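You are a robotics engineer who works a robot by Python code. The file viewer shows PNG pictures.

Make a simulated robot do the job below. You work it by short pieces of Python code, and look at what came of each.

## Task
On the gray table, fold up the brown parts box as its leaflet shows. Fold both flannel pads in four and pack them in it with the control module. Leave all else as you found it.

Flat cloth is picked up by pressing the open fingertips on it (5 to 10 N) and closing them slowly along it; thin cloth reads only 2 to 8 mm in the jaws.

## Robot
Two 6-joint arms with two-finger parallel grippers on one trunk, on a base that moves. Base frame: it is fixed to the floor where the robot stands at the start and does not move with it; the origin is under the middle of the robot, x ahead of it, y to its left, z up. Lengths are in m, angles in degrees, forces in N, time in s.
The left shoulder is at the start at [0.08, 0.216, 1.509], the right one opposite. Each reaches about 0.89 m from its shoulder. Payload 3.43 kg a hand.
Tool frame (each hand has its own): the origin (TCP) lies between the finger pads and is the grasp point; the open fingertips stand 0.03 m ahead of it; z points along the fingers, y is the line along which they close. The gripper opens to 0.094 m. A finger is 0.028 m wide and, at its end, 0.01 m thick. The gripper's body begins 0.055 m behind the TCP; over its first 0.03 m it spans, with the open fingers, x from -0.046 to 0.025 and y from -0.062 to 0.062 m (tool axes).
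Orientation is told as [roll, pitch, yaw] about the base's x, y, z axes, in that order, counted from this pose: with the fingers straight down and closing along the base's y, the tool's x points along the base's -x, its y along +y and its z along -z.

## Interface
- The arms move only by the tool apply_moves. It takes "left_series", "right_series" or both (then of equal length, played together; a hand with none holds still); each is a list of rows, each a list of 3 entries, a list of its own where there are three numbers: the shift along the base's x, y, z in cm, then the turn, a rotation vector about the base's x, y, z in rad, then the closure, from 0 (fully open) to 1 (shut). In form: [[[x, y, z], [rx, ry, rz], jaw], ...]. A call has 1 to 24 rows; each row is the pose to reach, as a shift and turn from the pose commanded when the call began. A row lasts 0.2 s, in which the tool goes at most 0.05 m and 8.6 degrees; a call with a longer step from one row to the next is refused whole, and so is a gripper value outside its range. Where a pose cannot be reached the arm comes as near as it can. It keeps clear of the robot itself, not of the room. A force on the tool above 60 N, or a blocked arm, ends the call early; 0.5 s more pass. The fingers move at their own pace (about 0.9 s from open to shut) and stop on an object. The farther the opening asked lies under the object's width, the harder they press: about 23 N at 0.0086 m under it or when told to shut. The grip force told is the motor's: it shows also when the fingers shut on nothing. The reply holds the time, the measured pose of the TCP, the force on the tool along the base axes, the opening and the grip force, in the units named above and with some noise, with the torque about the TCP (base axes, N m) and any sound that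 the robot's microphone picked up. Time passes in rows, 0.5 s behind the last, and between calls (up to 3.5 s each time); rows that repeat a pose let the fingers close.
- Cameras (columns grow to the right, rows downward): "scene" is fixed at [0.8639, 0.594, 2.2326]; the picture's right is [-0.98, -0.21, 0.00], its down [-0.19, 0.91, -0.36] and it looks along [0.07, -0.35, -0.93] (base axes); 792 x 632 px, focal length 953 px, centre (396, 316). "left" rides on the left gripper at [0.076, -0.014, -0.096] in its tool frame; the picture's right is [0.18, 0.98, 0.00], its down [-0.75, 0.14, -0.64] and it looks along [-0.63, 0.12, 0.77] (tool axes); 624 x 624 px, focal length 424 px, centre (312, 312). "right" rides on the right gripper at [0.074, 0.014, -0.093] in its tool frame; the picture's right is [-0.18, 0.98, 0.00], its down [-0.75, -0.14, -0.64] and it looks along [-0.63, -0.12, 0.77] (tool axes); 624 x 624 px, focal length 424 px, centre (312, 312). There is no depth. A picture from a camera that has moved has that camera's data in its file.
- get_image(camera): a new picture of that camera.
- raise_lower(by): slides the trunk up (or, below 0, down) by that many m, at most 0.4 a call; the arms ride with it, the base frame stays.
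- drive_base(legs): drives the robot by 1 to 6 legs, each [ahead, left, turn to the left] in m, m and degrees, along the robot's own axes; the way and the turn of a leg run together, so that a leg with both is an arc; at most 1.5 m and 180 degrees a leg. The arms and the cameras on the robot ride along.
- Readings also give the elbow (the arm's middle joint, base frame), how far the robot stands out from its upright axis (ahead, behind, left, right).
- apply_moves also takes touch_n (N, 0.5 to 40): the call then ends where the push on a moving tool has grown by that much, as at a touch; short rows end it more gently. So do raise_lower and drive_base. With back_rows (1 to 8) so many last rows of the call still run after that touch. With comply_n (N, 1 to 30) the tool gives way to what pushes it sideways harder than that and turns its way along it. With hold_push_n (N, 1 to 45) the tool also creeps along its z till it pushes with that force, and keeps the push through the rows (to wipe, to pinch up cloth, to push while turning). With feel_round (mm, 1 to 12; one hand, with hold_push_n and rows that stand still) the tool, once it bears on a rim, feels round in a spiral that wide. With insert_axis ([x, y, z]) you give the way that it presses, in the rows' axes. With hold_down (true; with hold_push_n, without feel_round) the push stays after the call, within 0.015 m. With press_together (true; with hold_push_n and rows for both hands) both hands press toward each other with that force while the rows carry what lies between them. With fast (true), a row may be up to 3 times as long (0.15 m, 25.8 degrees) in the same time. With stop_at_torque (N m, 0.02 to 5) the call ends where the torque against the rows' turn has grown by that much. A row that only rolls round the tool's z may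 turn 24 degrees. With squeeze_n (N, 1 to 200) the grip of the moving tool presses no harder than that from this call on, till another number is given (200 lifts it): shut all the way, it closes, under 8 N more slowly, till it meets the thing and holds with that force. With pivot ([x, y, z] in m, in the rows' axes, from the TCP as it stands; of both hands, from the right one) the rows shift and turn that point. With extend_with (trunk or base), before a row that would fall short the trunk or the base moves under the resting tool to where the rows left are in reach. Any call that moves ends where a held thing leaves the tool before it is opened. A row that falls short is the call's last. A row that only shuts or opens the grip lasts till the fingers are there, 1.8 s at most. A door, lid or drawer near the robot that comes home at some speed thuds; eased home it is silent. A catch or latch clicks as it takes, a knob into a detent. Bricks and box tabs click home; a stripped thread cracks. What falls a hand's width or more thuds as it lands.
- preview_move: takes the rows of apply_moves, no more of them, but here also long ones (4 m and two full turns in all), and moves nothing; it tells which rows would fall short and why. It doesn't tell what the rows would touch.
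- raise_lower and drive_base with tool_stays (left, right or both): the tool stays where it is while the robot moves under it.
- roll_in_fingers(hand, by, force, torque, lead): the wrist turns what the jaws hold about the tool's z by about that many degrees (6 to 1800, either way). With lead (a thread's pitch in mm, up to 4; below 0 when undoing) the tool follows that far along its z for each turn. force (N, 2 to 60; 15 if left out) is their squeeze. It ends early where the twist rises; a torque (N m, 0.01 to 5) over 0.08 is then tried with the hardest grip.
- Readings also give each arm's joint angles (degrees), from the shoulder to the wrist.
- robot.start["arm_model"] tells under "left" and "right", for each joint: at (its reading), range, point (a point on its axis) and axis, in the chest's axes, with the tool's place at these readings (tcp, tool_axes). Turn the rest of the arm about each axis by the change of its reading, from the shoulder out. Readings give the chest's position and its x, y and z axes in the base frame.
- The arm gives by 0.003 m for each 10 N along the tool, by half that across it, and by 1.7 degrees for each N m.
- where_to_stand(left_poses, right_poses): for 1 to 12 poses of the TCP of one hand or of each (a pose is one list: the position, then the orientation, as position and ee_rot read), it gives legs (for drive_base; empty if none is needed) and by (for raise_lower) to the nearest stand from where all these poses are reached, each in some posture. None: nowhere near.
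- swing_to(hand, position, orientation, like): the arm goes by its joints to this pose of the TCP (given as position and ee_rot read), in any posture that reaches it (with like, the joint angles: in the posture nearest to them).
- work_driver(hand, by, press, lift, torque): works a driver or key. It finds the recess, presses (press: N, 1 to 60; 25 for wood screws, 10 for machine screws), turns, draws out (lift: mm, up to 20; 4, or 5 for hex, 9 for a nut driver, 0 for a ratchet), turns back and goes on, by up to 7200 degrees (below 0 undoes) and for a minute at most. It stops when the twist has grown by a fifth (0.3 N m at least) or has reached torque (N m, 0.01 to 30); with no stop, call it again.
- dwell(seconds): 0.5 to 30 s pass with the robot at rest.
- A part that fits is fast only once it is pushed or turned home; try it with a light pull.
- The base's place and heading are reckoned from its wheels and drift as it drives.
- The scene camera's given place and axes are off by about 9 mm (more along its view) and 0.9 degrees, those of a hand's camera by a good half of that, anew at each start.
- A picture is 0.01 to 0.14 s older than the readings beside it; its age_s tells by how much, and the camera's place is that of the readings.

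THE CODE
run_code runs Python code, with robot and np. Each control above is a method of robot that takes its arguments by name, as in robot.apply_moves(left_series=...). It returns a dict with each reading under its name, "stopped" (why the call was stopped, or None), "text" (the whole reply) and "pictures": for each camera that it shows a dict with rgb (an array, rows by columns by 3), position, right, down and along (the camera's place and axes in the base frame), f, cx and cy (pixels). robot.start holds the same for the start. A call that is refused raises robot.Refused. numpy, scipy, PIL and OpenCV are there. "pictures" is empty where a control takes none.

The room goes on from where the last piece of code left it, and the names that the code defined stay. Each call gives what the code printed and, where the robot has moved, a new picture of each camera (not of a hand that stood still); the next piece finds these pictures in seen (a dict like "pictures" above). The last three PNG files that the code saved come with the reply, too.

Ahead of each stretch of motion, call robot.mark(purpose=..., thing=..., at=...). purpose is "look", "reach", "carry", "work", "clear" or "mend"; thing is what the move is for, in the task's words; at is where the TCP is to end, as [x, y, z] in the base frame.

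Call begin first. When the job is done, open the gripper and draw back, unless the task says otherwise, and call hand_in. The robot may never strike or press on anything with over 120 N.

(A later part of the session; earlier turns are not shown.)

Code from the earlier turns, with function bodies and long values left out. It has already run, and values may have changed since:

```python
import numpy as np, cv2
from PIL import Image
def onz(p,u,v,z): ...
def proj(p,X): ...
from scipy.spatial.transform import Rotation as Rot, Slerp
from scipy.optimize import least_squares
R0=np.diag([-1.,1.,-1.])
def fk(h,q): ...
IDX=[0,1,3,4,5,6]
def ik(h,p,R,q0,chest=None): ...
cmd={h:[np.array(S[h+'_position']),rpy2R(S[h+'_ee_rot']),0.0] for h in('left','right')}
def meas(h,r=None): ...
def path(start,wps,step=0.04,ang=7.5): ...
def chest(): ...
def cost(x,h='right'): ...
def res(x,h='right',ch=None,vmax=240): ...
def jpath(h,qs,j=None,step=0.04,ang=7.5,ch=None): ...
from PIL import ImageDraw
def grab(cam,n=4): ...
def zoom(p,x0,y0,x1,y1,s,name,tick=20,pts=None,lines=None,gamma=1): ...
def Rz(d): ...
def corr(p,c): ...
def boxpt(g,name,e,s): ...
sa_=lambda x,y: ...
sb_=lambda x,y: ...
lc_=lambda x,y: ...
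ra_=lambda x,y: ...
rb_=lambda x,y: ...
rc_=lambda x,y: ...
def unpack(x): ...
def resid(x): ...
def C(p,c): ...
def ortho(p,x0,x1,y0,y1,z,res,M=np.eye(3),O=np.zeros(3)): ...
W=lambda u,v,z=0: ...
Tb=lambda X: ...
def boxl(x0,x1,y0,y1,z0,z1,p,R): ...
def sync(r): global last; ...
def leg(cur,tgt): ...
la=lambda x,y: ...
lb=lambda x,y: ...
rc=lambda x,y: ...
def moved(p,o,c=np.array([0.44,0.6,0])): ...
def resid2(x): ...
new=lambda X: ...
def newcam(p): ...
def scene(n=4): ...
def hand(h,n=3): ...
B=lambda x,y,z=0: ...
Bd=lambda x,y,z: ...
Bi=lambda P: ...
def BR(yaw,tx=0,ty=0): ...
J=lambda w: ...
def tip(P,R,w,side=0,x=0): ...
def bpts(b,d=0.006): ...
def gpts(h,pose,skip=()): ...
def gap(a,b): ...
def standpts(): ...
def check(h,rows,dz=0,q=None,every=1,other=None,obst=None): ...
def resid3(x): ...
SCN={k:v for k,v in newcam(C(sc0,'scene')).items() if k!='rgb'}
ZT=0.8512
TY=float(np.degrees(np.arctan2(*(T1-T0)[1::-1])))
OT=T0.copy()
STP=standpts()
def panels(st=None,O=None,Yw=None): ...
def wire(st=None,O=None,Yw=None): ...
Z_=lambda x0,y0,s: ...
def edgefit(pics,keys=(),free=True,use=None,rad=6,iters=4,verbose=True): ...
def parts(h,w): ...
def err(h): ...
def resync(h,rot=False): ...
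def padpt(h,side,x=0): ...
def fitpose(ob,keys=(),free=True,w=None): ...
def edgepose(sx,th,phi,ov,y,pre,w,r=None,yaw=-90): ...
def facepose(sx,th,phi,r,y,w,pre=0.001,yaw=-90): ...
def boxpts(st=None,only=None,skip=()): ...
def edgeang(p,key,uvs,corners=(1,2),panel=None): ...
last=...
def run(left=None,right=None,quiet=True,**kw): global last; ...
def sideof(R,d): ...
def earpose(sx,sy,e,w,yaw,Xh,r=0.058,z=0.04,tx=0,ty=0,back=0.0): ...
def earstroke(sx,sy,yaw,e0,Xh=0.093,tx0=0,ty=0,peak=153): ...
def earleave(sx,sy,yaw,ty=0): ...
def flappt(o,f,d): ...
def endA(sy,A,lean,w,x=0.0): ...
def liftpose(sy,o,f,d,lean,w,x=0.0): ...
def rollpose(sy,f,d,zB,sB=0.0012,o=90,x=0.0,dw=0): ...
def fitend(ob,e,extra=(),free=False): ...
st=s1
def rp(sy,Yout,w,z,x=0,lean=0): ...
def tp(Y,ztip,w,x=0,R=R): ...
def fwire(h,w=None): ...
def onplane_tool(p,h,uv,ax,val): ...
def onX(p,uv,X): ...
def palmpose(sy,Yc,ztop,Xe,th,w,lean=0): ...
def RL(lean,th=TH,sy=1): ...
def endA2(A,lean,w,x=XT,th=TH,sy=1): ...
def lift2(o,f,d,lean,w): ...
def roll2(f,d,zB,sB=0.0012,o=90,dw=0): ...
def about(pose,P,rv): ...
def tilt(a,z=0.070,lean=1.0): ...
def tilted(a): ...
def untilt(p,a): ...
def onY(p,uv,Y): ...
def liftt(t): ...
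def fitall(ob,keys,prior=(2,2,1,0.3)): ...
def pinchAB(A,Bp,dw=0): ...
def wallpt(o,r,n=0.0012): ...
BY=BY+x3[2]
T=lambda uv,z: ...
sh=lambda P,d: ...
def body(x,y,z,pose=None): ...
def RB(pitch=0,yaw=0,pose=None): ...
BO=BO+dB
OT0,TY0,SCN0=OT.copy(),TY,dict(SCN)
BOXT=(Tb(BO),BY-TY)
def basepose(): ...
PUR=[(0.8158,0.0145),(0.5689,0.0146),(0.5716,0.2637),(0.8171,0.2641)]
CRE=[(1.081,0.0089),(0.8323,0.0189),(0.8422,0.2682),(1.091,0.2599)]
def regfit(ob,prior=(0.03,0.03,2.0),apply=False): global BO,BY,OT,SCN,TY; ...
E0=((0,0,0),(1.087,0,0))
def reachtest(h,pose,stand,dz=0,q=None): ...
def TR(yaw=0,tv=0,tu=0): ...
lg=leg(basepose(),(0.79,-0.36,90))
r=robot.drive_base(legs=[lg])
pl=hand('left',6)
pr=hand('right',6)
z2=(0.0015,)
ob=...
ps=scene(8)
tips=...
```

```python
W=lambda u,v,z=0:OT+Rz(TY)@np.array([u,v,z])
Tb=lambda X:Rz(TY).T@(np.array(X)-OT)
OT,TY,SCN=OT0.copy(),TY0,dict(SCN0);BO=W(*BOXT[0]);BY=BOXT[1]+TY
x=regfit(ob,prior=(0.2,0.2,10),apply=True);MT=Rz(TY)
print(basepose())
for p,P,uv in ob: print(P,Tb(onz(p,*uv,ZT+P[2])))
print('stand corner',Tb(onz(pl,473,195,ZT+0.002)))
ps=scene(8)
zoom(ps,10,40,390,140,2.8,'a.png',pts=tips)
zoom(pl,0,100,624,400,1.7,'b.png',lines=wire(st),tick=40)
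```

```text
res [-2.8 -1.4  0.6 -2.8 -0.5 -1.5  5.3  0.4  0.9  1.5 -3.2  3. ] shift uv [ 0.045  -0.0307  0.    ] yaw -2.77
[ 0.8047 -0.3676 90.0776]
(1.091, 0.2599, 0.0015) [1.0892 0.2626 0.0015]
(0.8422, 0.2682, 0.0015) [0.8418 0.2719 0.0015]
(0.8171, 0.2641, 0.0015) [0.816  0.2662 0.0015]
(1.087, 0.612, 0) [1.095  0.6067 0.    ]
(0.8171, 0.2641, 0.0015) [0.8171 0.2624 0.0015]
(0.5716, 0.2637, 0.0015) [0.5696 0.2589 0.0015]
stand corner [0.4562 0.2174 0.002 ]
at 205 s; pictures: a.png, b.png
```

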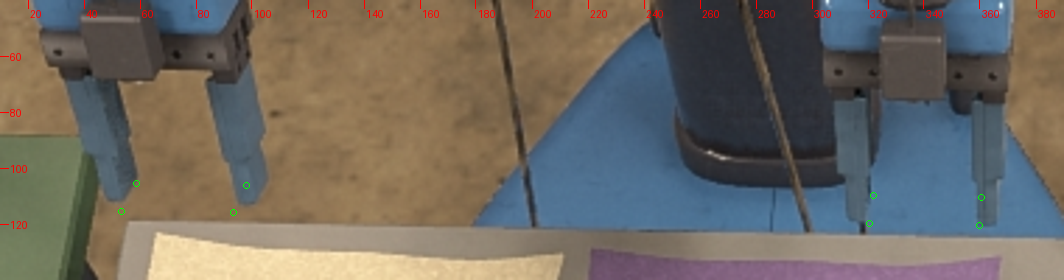

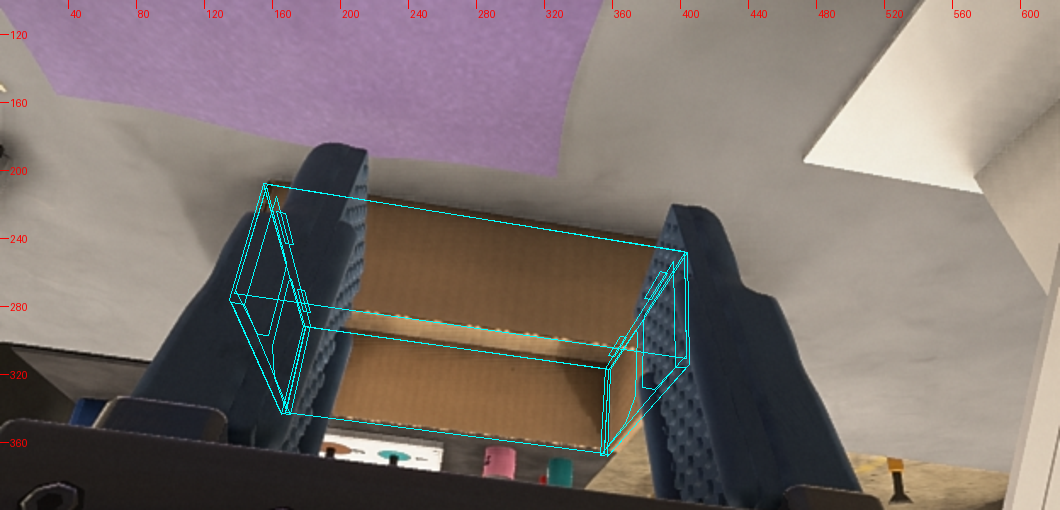

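```python
import cv2
def top(p,u0,u1,v0,v1,z=0.002,s=2000):
    "plan view as the robot sees it: u to the right, v upward"
    us=np.arange(u0,u1,1/s);vs=np.arange(v1,v0,-1/s);U,V=np.meshgrid(us,vs)
    P=OT+np.stack([U,V,np.full_like(U,z)],-1)@Rz(TY).T-p['position']
    d=P@p['along'];mx=(p['cx']+p['f']*(P@p['right'])/d-0.5).astype(np.float32);my=(p['cy']+p['f']*(P@p['down'])/d-0.5).astype(np.float32)
    mx[d<=0]=-10
    return cv2.remap(np.ascontiguousarray(p['rgb']).astype(np.uint8),mx,my,cv2.INTER_CUBIC),us,vs
def showtop(p,u0,u1,v0,v1,name,z=0.002,s=2000,pts=(),gamma=1):
    im,us,vs=top(p,u0,u1,v0,v1,z,s);im=(255*(im/255.)**gamma).astype(np.uint8);I=Image.fromarray(im);d=ImageDraw.Draw(I)
    for u in np.arange(np.ceil(u0/.02)*.02,u1,.02): x=(u-u0)*s;d.line([(x,0),(x,8)],fill='red');d.text((x-10,9),f'{u:.2f}',fill='red')
    for v in np.arange(np.ceil(v0/.02)*.02,v1,.02): y=(v1-v)*s;d.line([(0,y),(8,y)],fill='red');d.text((10,y-5),f'{v:.2f}',fill='red')
    for u,v in pts: x,y=(u-u0)*s,(v1-v)*s;d.ellipse([x-3,y-3,x+3,y+3],outline='lime')
    I.save(name)
def mask(im,which):
    f=cv2.GaussianBlur(im,(0,0),1.5).astype(float);r_,g_,b_=f[...,0],f[...,1],f[...,2]
    m=((b_>g_*1.18)&(r_>g_*1.12)) if which=='purple' else ((r_>205)&(g_>180)&(r_-b_>38))
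    n,l,s_,c=cv2.connectedComponentsWithStats(m.astype(np.uint8));return l==(1+s_[1:,4].argmax())
ps=scene(10)
showtop(ps,0.46,1.12,-0.03,0.52,'a.png',s=1500)
im,us,vs=top(ps,0.5,1.12,-0.02,0.30)
for wh in('purple','cream'):
    m=mask(im,wh);uu=us[m.any(0)];print(wh,uu.min().round(4),uu.max().round(4),'area',m.sum()/4e6)
    for u in np.arange(uu.min()+0.025,uu.max()-0.01,0.025):
        c=vs[m[:,np.abs(us-u).argmin()]];print('  u',round(u,3),c.min().round(4),c.max().round(4),'mid',((c.min()+c.max())/2).round(4))
    for v in(0.05,0.1,0.14,0.18,0.23):
        c=us[m[np.abs(vs-v).argmin()]];print('  v',v,c.min().round(4),c.max().round(4),'mid',((c.min()+c.max())/2).round(4))
```

```text
purple 0.57 0.8225 area 0.05991625
  u 0.595 0.0205 0.2635 mid 0.142
  u 0.62 0.0235 0.2645 mid 0.144
  u 0.645 0.0235 0.266 mid 0.1447
  u 0.67 0.0225 0.2685 mid 0.1455
  u 0.695 0.0215 0.2695 mid 0.1455
  u 0.72 0.022 0.2685 mid 0.1452
  u 0.745 0.0225 0.2655 mid 0.144
  u 0.77 0.0215 0.263 mid 0.1422
  u 0.795 0.018 0.262 mid 0.14
  v 0.05 0.572 0.8135 mid 0.6927
  v 0.1 0.572 0.8175 mid 0.6947
  v 0.14 0.573 0.822 mid 0.6975
  v 0.18 0.576 0.8215 mid 0.6987
  v 0.23 0.576 0.8175 mid 0.6967
cream 0.8375 1.093 area 0.0605825
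  u 0.862 0.024 0.2685 mid 0.1462
  u 0.887 0.025 0.2675 mid 0.1462
  u 0.912 0.0235 0.269 mid 0.1462
  u 0.937 0.0215 0.2705 mid 0.146
  u 0.962 0.02 0.272 mid 0.146
  u 0.987 0.02 0.2695 mid 0.1447
  u 1.012 0.019 0.265 mid 0.142
  u 1.037 0.016 0.262 mid 0.139
  u 1.062 0.0125 0.2605 mid 0.1365
  v 0.05 0.8475 1.0805 mid 0.964
  v 0.1 0.8385 1.087 mid 0.9627
  v 0.14 0.8395 1.0925 mid 0.966
  v 0.18 0.844 1.0925 mid 0.9682
  v 0.23 0.8465 1.0905 mid 0.9685
at 205 s; pictures: a.png
```

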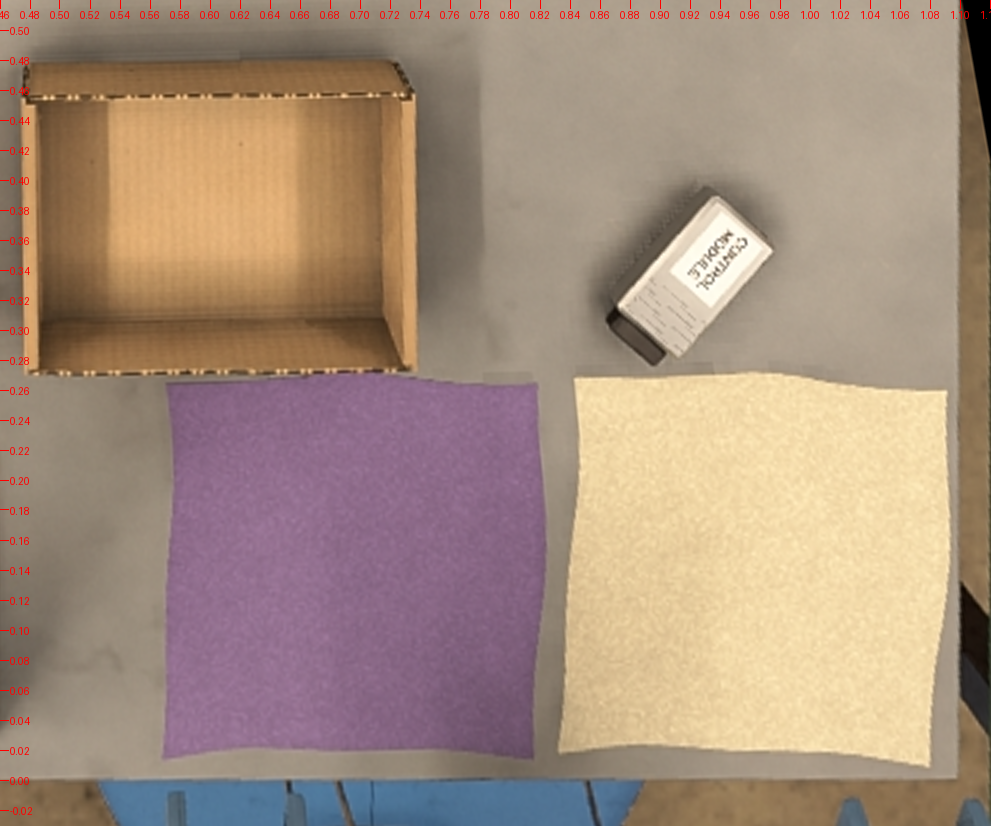

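```python
STPt=(STP[0]-OT0)@Rz(TY0) if not 'STPt' in globals() else STPt
STP=(STPt@Rz(TY).T+OT,STP[1])
print(STPt.min(0),STPt.max(0))
YAW={'left':-90,'right':90}
def cp(h,u,v,z,w,tv=0,tu=0,yaw=None): return tip(W(u,v,z),TR(YAW[h] if yaw is None else yaw,tv,tu),w)
def chk(h,rows,other=None,every=1,obst=None,q=None,dz=0):
    q=np.array(last[h+'_joint angles'] if q is None else q);c,Cm=chest();ch=(c+[0,0,dz],Cm)
    for i,r_ in enumerate(rows):
        q,e,P=ik(h,r_[0],r_[1],q,ch)
        if i%every==0 or i==len(rows)-1 or e>1e-3:
            G=gpts(h,r_);s_=f'{i} {Tb(r_[0]+r_[1]@[0,0,0.03]).round(3)} q{q[IDX].round()} e{e:.3f} stand{gap(G,STP)[0]} low{G[0][:,2].min()-ZT:.3f}'
            if other is not None: s_+=f' other{gap(G,gpts("left" if h=="right" else "right",other[min(i,len(other)-1)] if isinstance(other,list) else other))}'
            if obst is not None: s_+=f' box{gap(G,obst)}'
            print(s_)
    return q
BP=boxpts(st)
UP={'left':0.622,'right':0.770};VM={'left':0.143,'right':0.1415}
rows={h:path(tuple(cmd[h]),[cp(h,UP[h],VM[h]-0.003,0.045,0.05,-3)]) for h in UP}
n=max(len(v) for v in rows.values())
rows={h:path(tuple(cmd[h]),[cp(h,UP[h],VM[h]-0.003,0.045,0.05,-3)+(n,)]) for h in UP}
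for h,o in(('left','right'),('right','left')):
    q=chk(h,rows[h],rows[o],4,BP)
    chk(h,[cp(h,UP[h],v,z,0.005,tv) for v,z,tv in((0.143,0,0),(0.15,0.06,-5),(0.18,0.125,-12),(0.17,0.105,-15),(0.11,0.055,-25),(0.06,0.014,-35))],q=q,obst=BP)
```

```text
[0.035 0.03  0.   ] [0.465 0.212 0.265]
0 [0.604 0.092 0.152] q[  -3.   -4.  132.    0. -103.   -4.] e0.000 stand0.099 low0.145 other(0.274, 'body', 'body') box(0.214, 'f+', 'wF')
4 [0.612 0.108 0.116] q[  -2.   -0.  122.    4. -104.  -32.] e0.000 stand0.093 low0.108 other(0.198, 'body', 'body') box(0.173, 'f+', 'wF')
8 [0.618 0.124 0.08 ] q[  -3.    5.  110.    4. -106.  -59.] e0.000 stand0.083 low0.074 other(0.137, 'blk', 'blk') box(0.144, 'f+', 'wF')
12 [0.622 0.14  0.045] q[  -5.   10.   97.   -0. -105.  -85.] e0.000 stand0.057 low0.043 other(0.056, 'blk', 'blk') box(0.126, 'F+', 'wF')
0 [0.622 0.143 0.   ] q[ -5.  12.  87.   0. -99. -85.] e0.000 stand0.057 low0.000 box(0.111, 'body', 'wF')
1 [0.622 0.15  0.06 ] q[  -5.   11.   99.   -0. -105.  -85.] e0.000 stand0.057 low0.059 box(0.135, 'body', 'wF')
2 [0.622 0.18  0.125] q[  -5.   14.  106.   -1. -108.  -86.] e0.000 stand0.057 low0.122 box(0.126, 'f+', 'wF')
3 [0.622 0.17  0.105] q[  -5.   10.  108.   -1. -103.  -85.] e0.000 stand0.058 low0.102 box(0.129, 'f+', 'wF')
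4 [0.622 0.11  0.055] q[ -7.  -8. 116.  -3. -83. -83.] e0.000 stand0.076 low0.050 box(0.185, 'f+', 'wF')
5 [0.622 0.06  0.014] q[-10. -23. 117.  -6. -60. -79.] e0.000 stand0.101 low0.007 box(0.236, 'f+', 'wF')
0 [0.983 0.093 0.152] q[  -5.   -4.  132.   -1. -104.   -2.] e0.000 stand0.472 low0.145 other(0.274, 'body', 'body') box(0.31, 'f+', 'oL')
4 [0.91  0.108 0.116] q[ -15.    2.  120.   -0. -104.  -20.] e0.000 stand0.399 low0.108 other(0.198, 'body', 'body') box(0.259, 'f+', 'oL')
8 [0.839 0.123 0.08 ] q[ -23.   10.  104.   -0. -104.  -39.] e0.000 stand0.332 low0.074 other(0.137, 'blk', 'blk') box(0.188, 'f-', 'oL')
12 [0.77  0.138 0.045] q[ -31.   21.   83.   -2. -101.  -59.] e0.000 stand0.259 low0.043 other(0.056, 'blk', 'blk') box(0.132, 'F-', 'wF')
0 [0.77  0.143 0.   ] q[-30.  23.  72.  -0. -94. -60.] e0.000 stand0.26 low0.000 box(0.114, 'body', 'wF')
1 [0.77 0.15 0.06] q[ -31.   21.   84.   -3. -101.  -60.] e0.000 stand0.259 low0.059 box(0.137, 'body', 'oL')
2 [0.77  0.18  0.125] q[ -31.   24.   91.   -6. -105.  -61.] e0.000 stand0.259 low0.122 box(0.131, 'f-', 'oL')
3 [0.77  0.17  0.105] q[ -32.   20.   93.   -8. -101.  -60.] e0.000 stand0.259 low0.102 box(0.133, 'f-', 'wF')
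4 [0.77  0.11  0.055] q[-40.   5. 102. -16. -87. -52.] e0.000 stand0.26 low0.050 box(0.188, 'f-', 'wF')
5 [0.77  0.06  0.014] q[-49.  -5. 102. -27. -75. -38.] e0.000 stand0.265 low0.007 box(0.239, 'f-', 'wF')
at 205 s; pictures: none, as the robot has not moved
```

```python
robot.mark(purpose='reach',thing='purple flannel pad',at=cp('left',UP['left'],VM['left'],0,0.05)[0].tolist())
r=run(left=rows['left'],right=rows['right'],squeeze_n=200)
err('left');err('right')
pl=hand('left',5);pr=hand('right',5)
showtop(pl,0.54,0.86,-0.02,0.30,'a.png',z=0.001,s=2500);showtop(pr,0.54,0.86,-0.02,0.30,'b.png',z=0.001,s=2500)
```

```text
left meas-cmd mm [1.  0.1 0.7] rot [ 0.    0.   -0.02] F [-0.4 -0.3  2.4] T [-0.1   0.05  0.06] w 0.0496
right meas-cmd mm [1.3 0.  0.7] rot [ 0.1  -0.   -0.02] F [1.  0.8 0.1] T [-0.2   0.22  0.06] w 0.0513
at 208 s; pictures: scene, right, left, a.png, b.png
```

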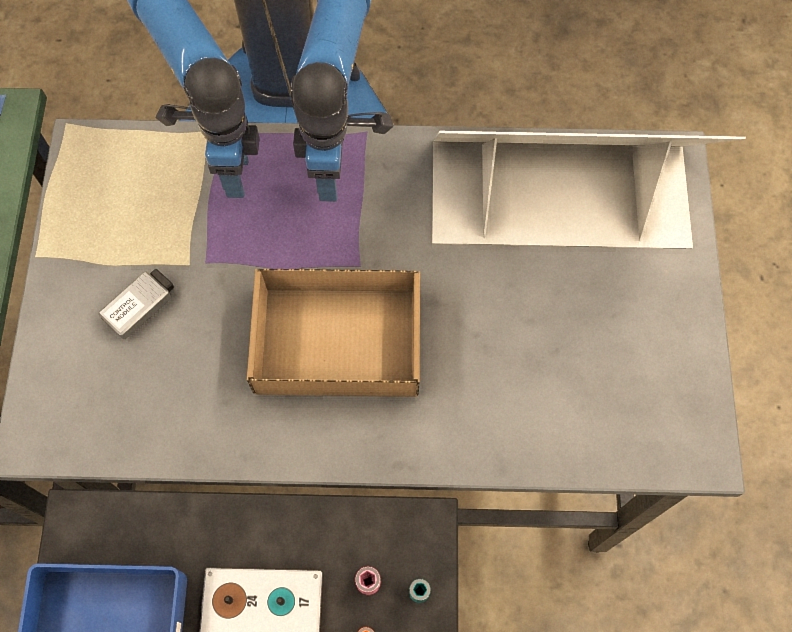

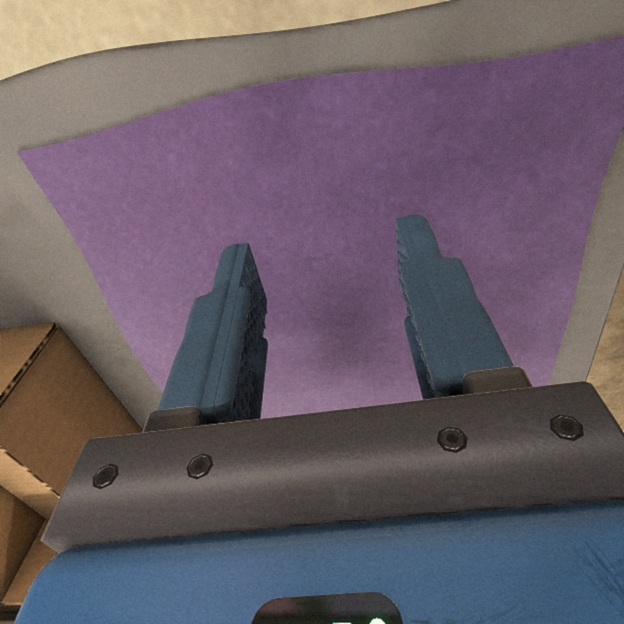

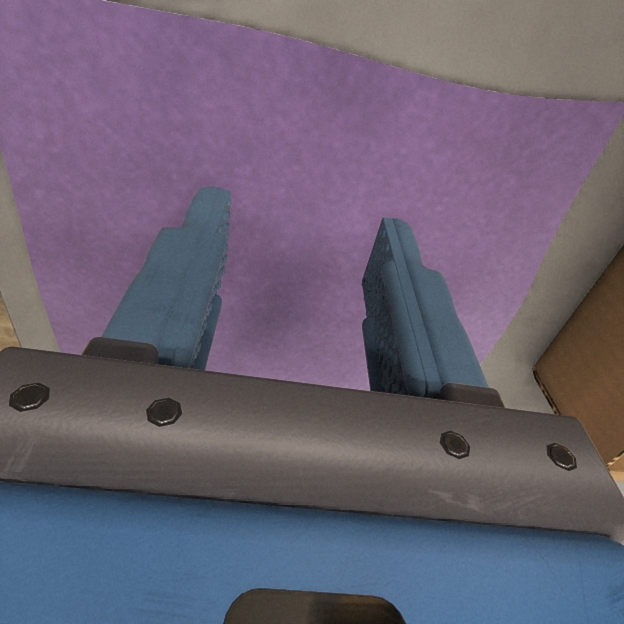

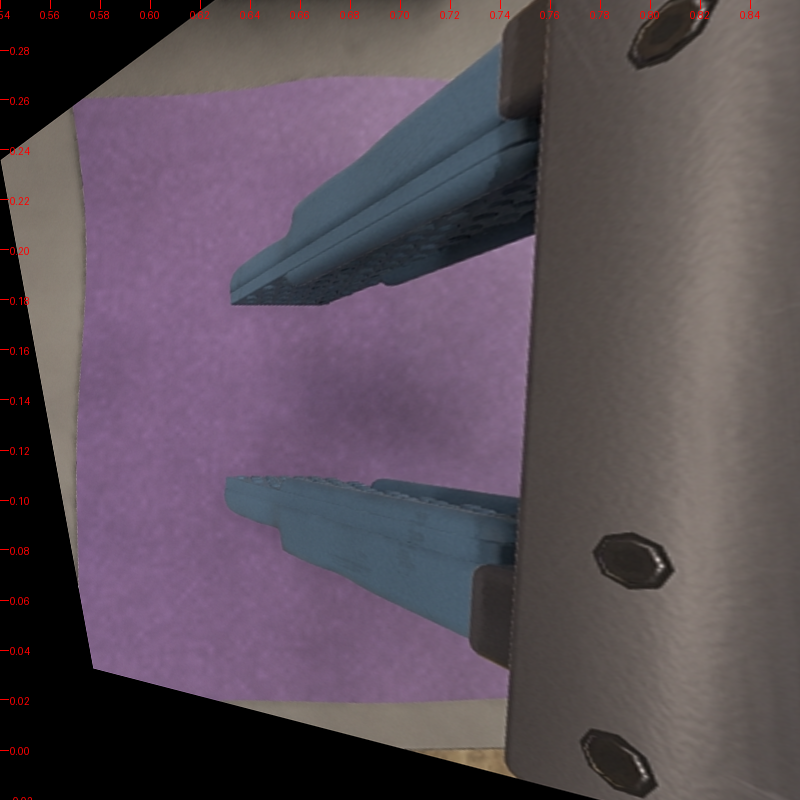

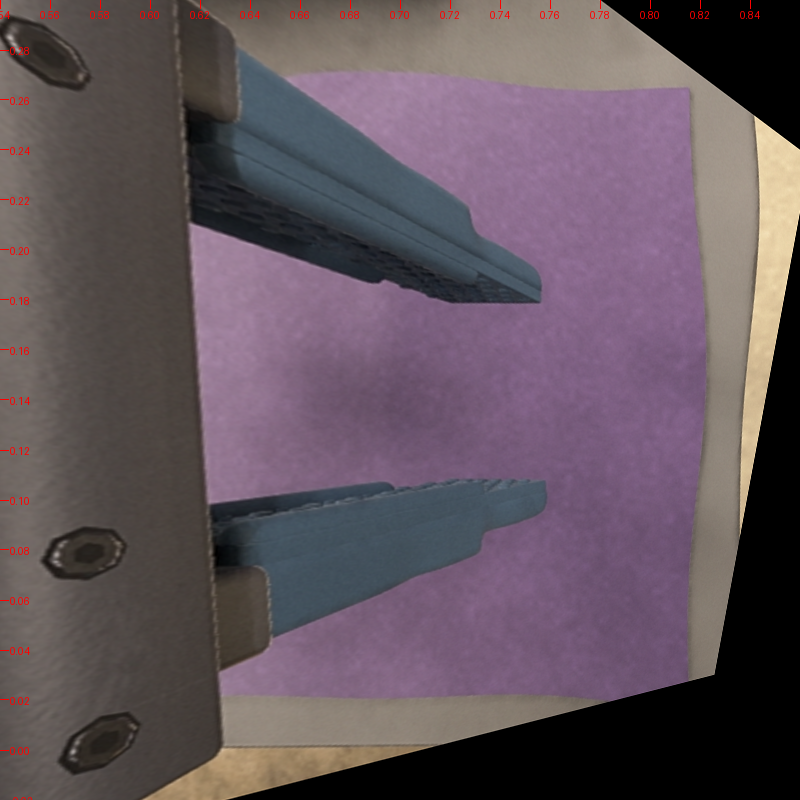

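```python
VM={'left':0.1415,'right':0.1425}
def errt(h):
    p,R=meas(h);print(h,'tip',Tb(p+R@[0,0,0.03]).round(4),'meas-cmd mm',(Rz(TY).T@(p-cmd[h][0])*1000).round(1),'rot',np.degrees(Rz(TY).T@Rot.from_matrix(R@cmd[h][1].T).as_rotvec()).round(2),'F',(Rz(TY).T@last[h+'_force']).round(1),'T',(Rz(TY).T@last[h+'_ft_torque']).round(2),'w',last[h+'_width'],'grip',last[h+'_gripper_force'])
rows={h:[cp(h,UP[h],VM[h],z,0.05,tv) for z,tv in((0.025,-1.5),(0.010,0),(0.003,0),(-0.001,0),(-0.002,0),(-0.002,0))] for h in UP}
robot.mark(purpose='reach',thing='purple flannel pad',at=rows['left'][-1][0].tolist())
r=run(left=rows['left'],right=rows['right'])
errt('left');errt('right')
```

```text
left tip [0.6215 0.1407 0.0003] meas-cmd mm [-0.6 -0.9  2.3] rot [ 0.1  -0.1  -0.02] F [-0.9  0.7  7. ] T [-0.11  0.06  0.14] w 0.0496 grip 0.1
right tip [0.7691 0.1421 0.0001] meas-cmd mm [-0.9 -0.5  2.1] rot [ 0.2  -0.1  -0.02] F [ 1.3 -0.2  4.4] T [-0.15  0.32 -0.09] w 0.0493 grip 0.1
at 211 s; pictures: scene, right, left
```

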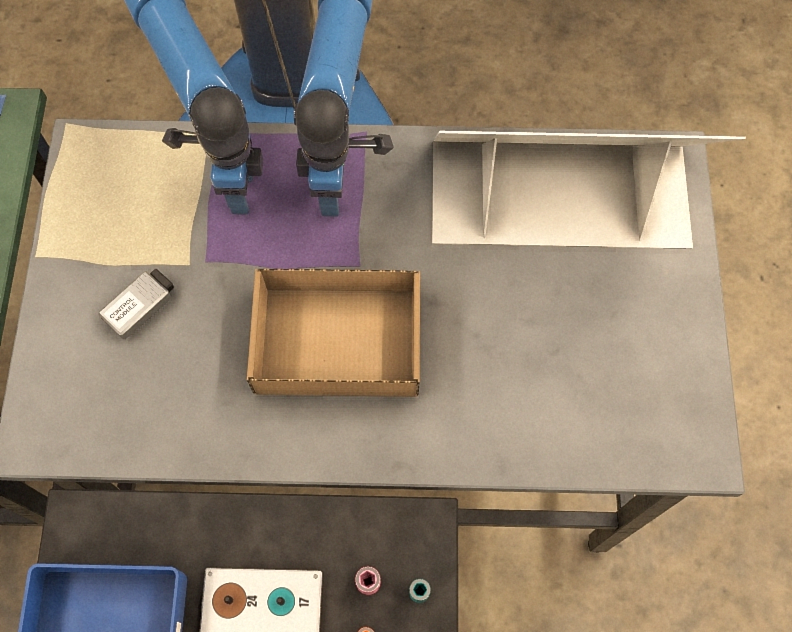

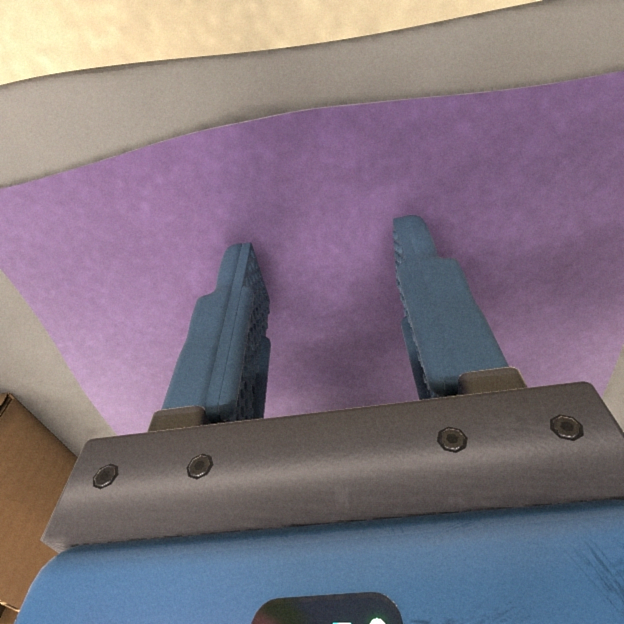

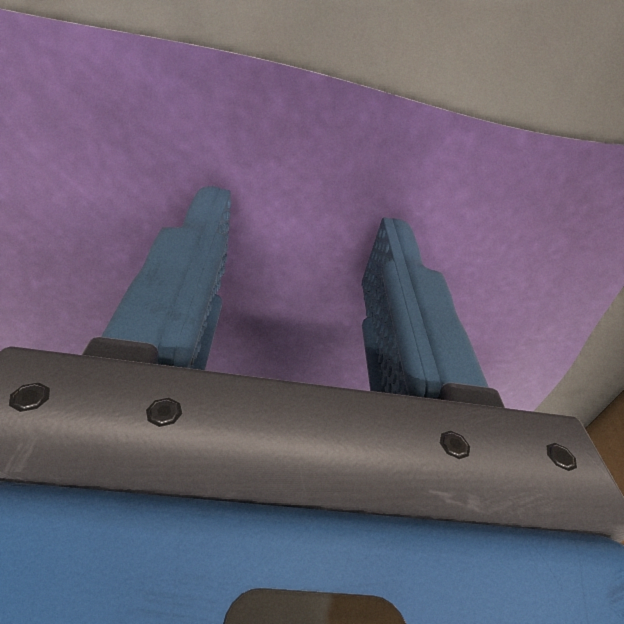

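```python
def pinchrows(h,u,v,z,w0,yaw=None,n=9): return [cp(h,u,v,z,w,yaw=yaw) for w in [w0]+list(np.linspace(w0,0,n+1)[1:])+[0,0]]
rows={h:pinchrows(h,UP[h],VM[h],-0.0032,0.05) for h in UP}
robot.mark(purpose='work',thing='purple flannel pad: pinch it along its middle',at=rows['left'][-1][0].tolist())
r=run(left=rows['left'],right=rows['right'])
errt('left');errt('right')
ps=scene(5);showtop(ps,0.52,0.88,-0.03,0.30,'a.png',s=2500)
```

```text
left tip [0.6221 0.1412 0.0003] meas-cmd mm [ 0.1 -0.3  3.5] rot [ 0.    0.   -0.02] F [-1.   0.8  8.4] T [-0.   -0.13  0.07] w 0.0023 grip 20.8
right tip [0.7691 0.1421 0.0001] meas-cmd mm [-0.8 -0.4  3.3] rot [0.1  0.1  0.18] F [ 0.  -0.3  4.9] T [-0.03  0.39  0.06] w 0.0065 grip 4.2
at 220 s; pictures: scene, right, left, a.png
```

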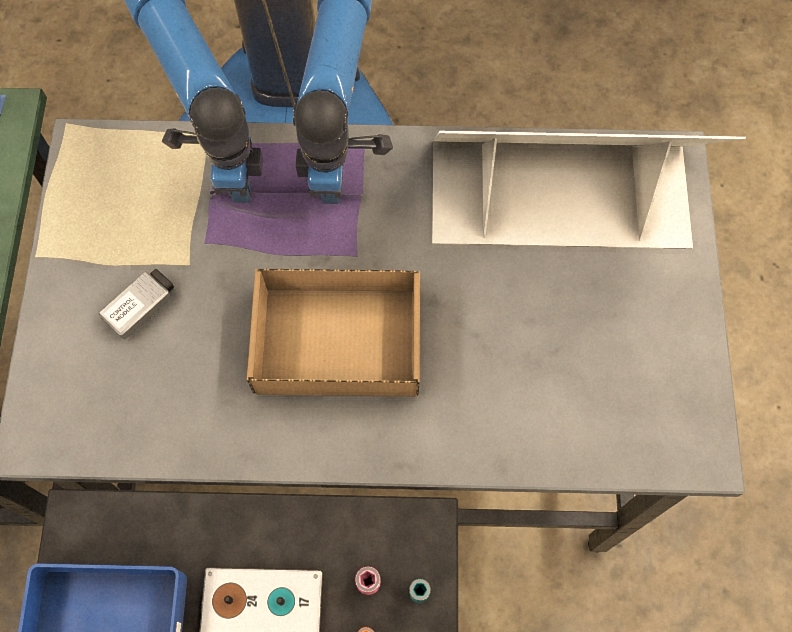

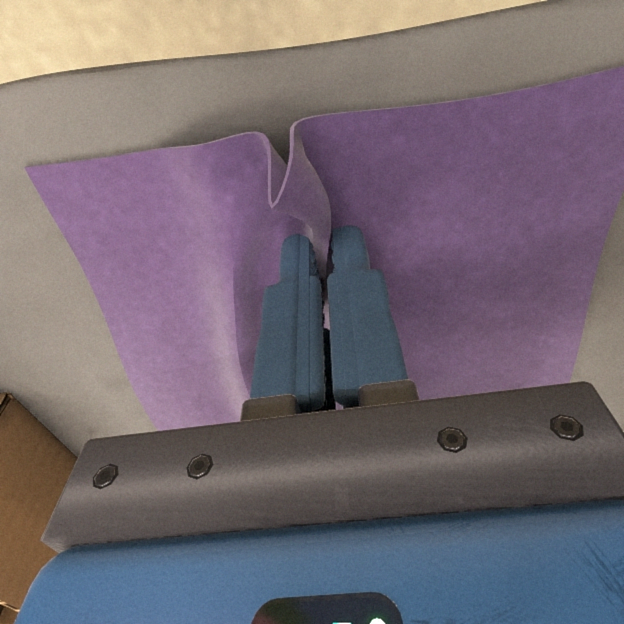

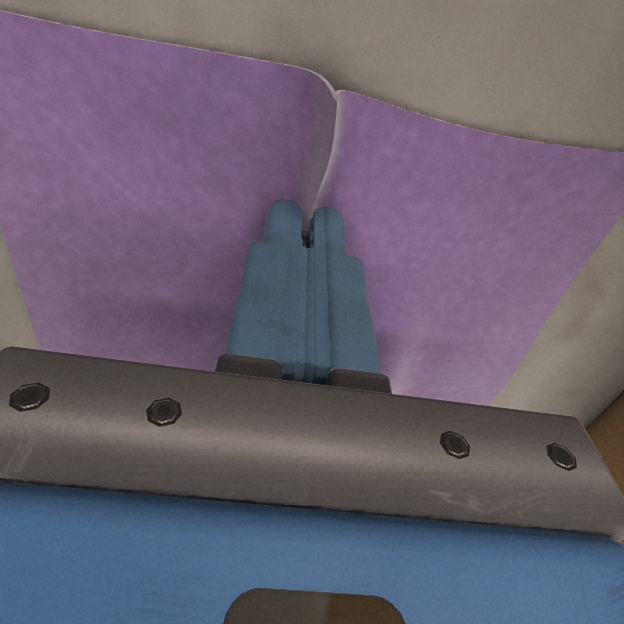

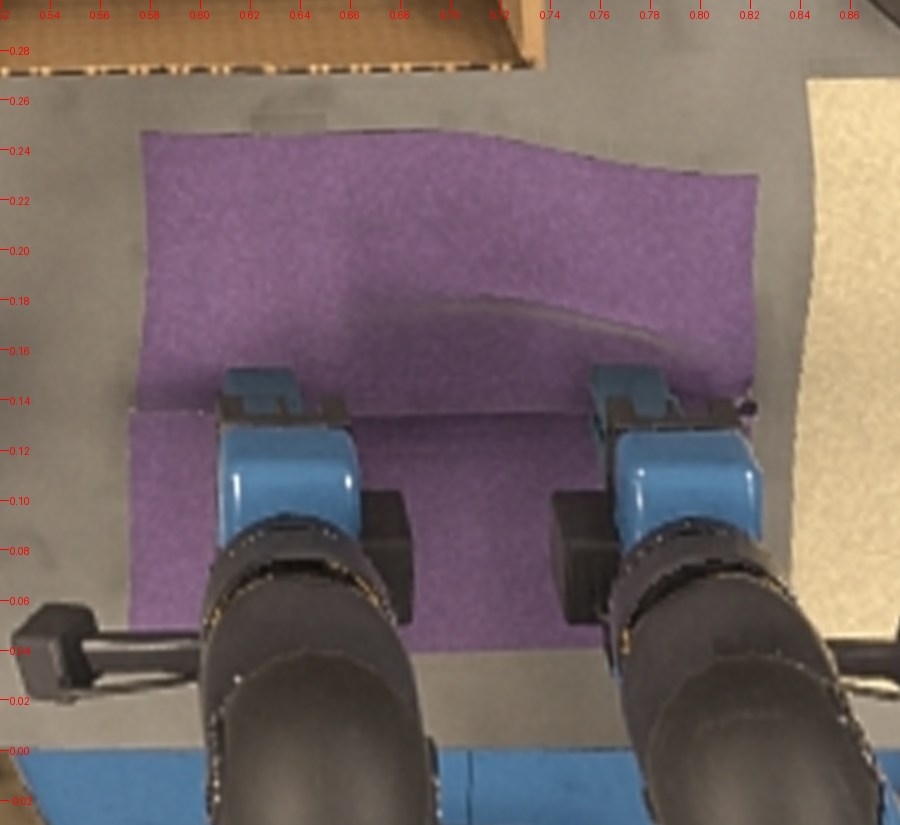

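```python
last=robot.dwell(seconds=0.5);errt('left');errt('right')
pr=hand('right',5);zoom(pr,200,90,430,420,3,'a.png',gamma=0.7)
```

```text
left tip [0.6221 0.1412 0.0003] meas-cmd mm [ 0.1 -0.3  3.5] rot [ 0.    0.   -0.02] F [-1.   0.7  8.3] T [-0.   -0.14  0.06] w 0.0023 grip 20.4
right tip [0.7691 0.1421 0.0001] meas-cmd mm [-0.8 -0.4  3.3] rot [0.1  0.1  0.18] F [-0.1 -0.4  4.9] T [-0.04  0.37  0.07] w 0.0065 grip 4.6
at 220 s; pictures: scene, a.png
```

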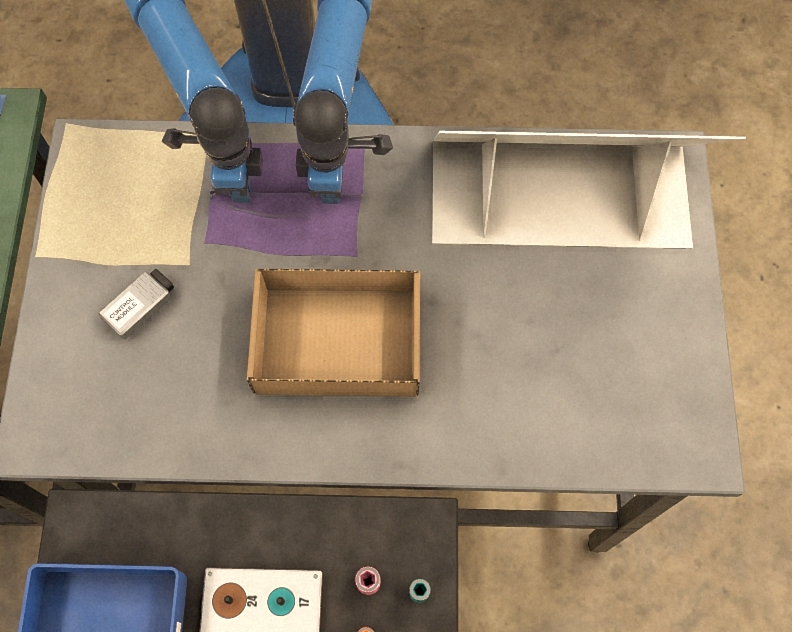

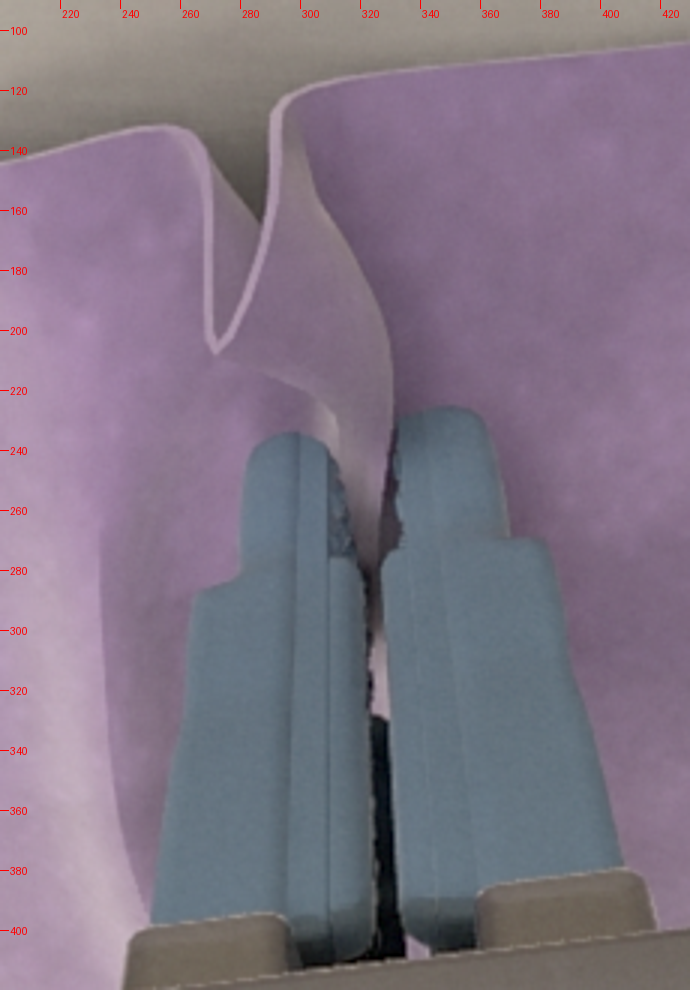

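```python
robot.mark(purpose='work',thing='purple flannel pad: pinch it along its middle',at=cmd['right'][0].tolist())
r=run(right=[tuple(cmd['right'])]*2,squeeze_n=200)
errt('left');errt('right');print(r['t'])
```

```text
left tip [0.6221 0.1412 0.0003] meas-cmd mm [ 0.1 -0.3  3.5] rot [ 0.    0.   -0.02] F [-1.   0.8  8.3] T [-0.01 -0.14  0.05] w 0.0023 grip 19.7
right tip [0.7691 0.1421 0.0001] meas-cmd mm [-0.8 -0.4  3.3] rot [0.1  0.1  0.18] F [ 0.  -0.4  4.9] T [-0.03  0.39  0.07] w 0.0065 grip 4.5
220.5
at 221 s; pictures: scene
```

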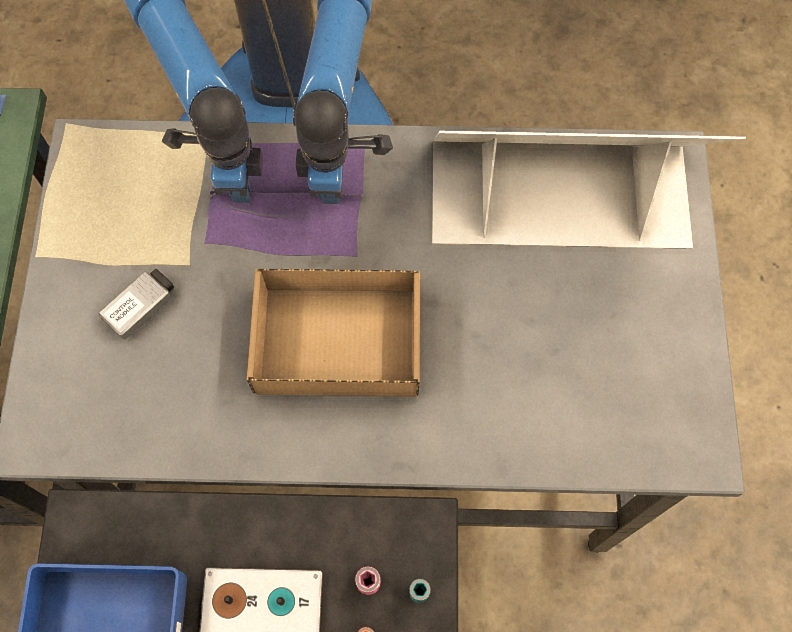

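```python
p_,R_,_=cmd['right']
robot.mark(purpose='mend',thing='purple flannel pad: firm up the right pinch',at=p_.tolist())
r=run(right=[(p_,R_,J(0.0135)),(p_,R_,1.0),(p_,R_,1.0)])
errt('left');errt('right');print(r['t'])
```

```text
left tip [0.6222 0.1413 0.0003] meas-cmd mm [ 0.2 -0.2  3.5] rot [ 0.    0.   -0.02] F [-0.8  0.2  8.7] T [-0.   -0.12  0.05] w 0.0023 grip 19.9
right tip [0.7686 0.1426 0.0003] meas-cmd mm [-1.3 -0.   3.5] rot [0.2  0.1  0.28] F [-1.  -0.   1.4] T [-0.15  0.17  0.07] w 0.0023 grip 22.9
222.5
at 223 s; pictures: scene, right
```

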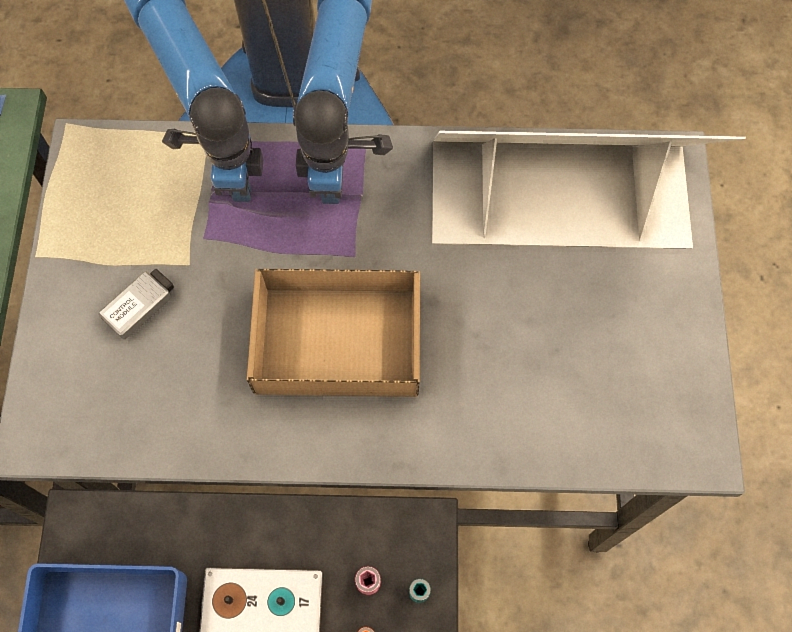

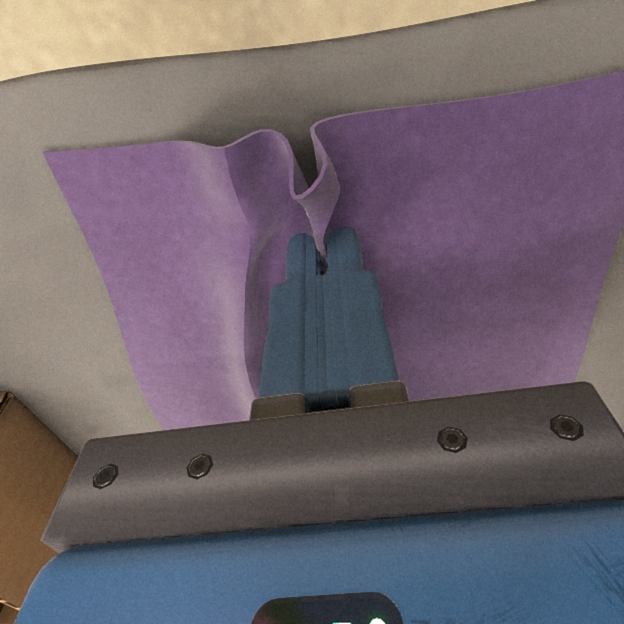

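```python
rows={h:path(tuple(cmd[h]),[cp(h,UP[h],v,z,0,tv) for v,z,tv in((0.142,0.008,0),(0.147,0.05,-3),(0.16,0.09,-7),(0.18,0.125,-10))],step=0.025) for h in UP}
robot.mark(purpose='work',thing='purple flannel pad: first fold',at=rows['left'][-1][0].tolist())
r=run(left=rows['left'],right=rows['right'])
errt('left');errt('right');print(r['t'])
ps=scene(5);zoom(ps,180,90,400,290,4.5,'a.png',gamma=0.8)
```

```text
left tip [0.6224 0.1799 0.1254] meas-cmd mm [ 0.3 -0.1  0.4] rot [-0.   -0.1  -0.22] F [1.2 0.7 0.9] T [-0.15 -0.3  -0.05] w 0.0023 grip 19.8
right tip [0.7697 0.1804 0.125 ] meas-cmd mm [-0.3  0.4 -0. ] rot [ 0.   -0.   -0.12] F [-2.6 -1.5 -0.6] T [ 0.15  0.12 -0.09] w 0.0023 grip 23.0
224.4
at 226 s; pictures: scene, right, left, a.png
```

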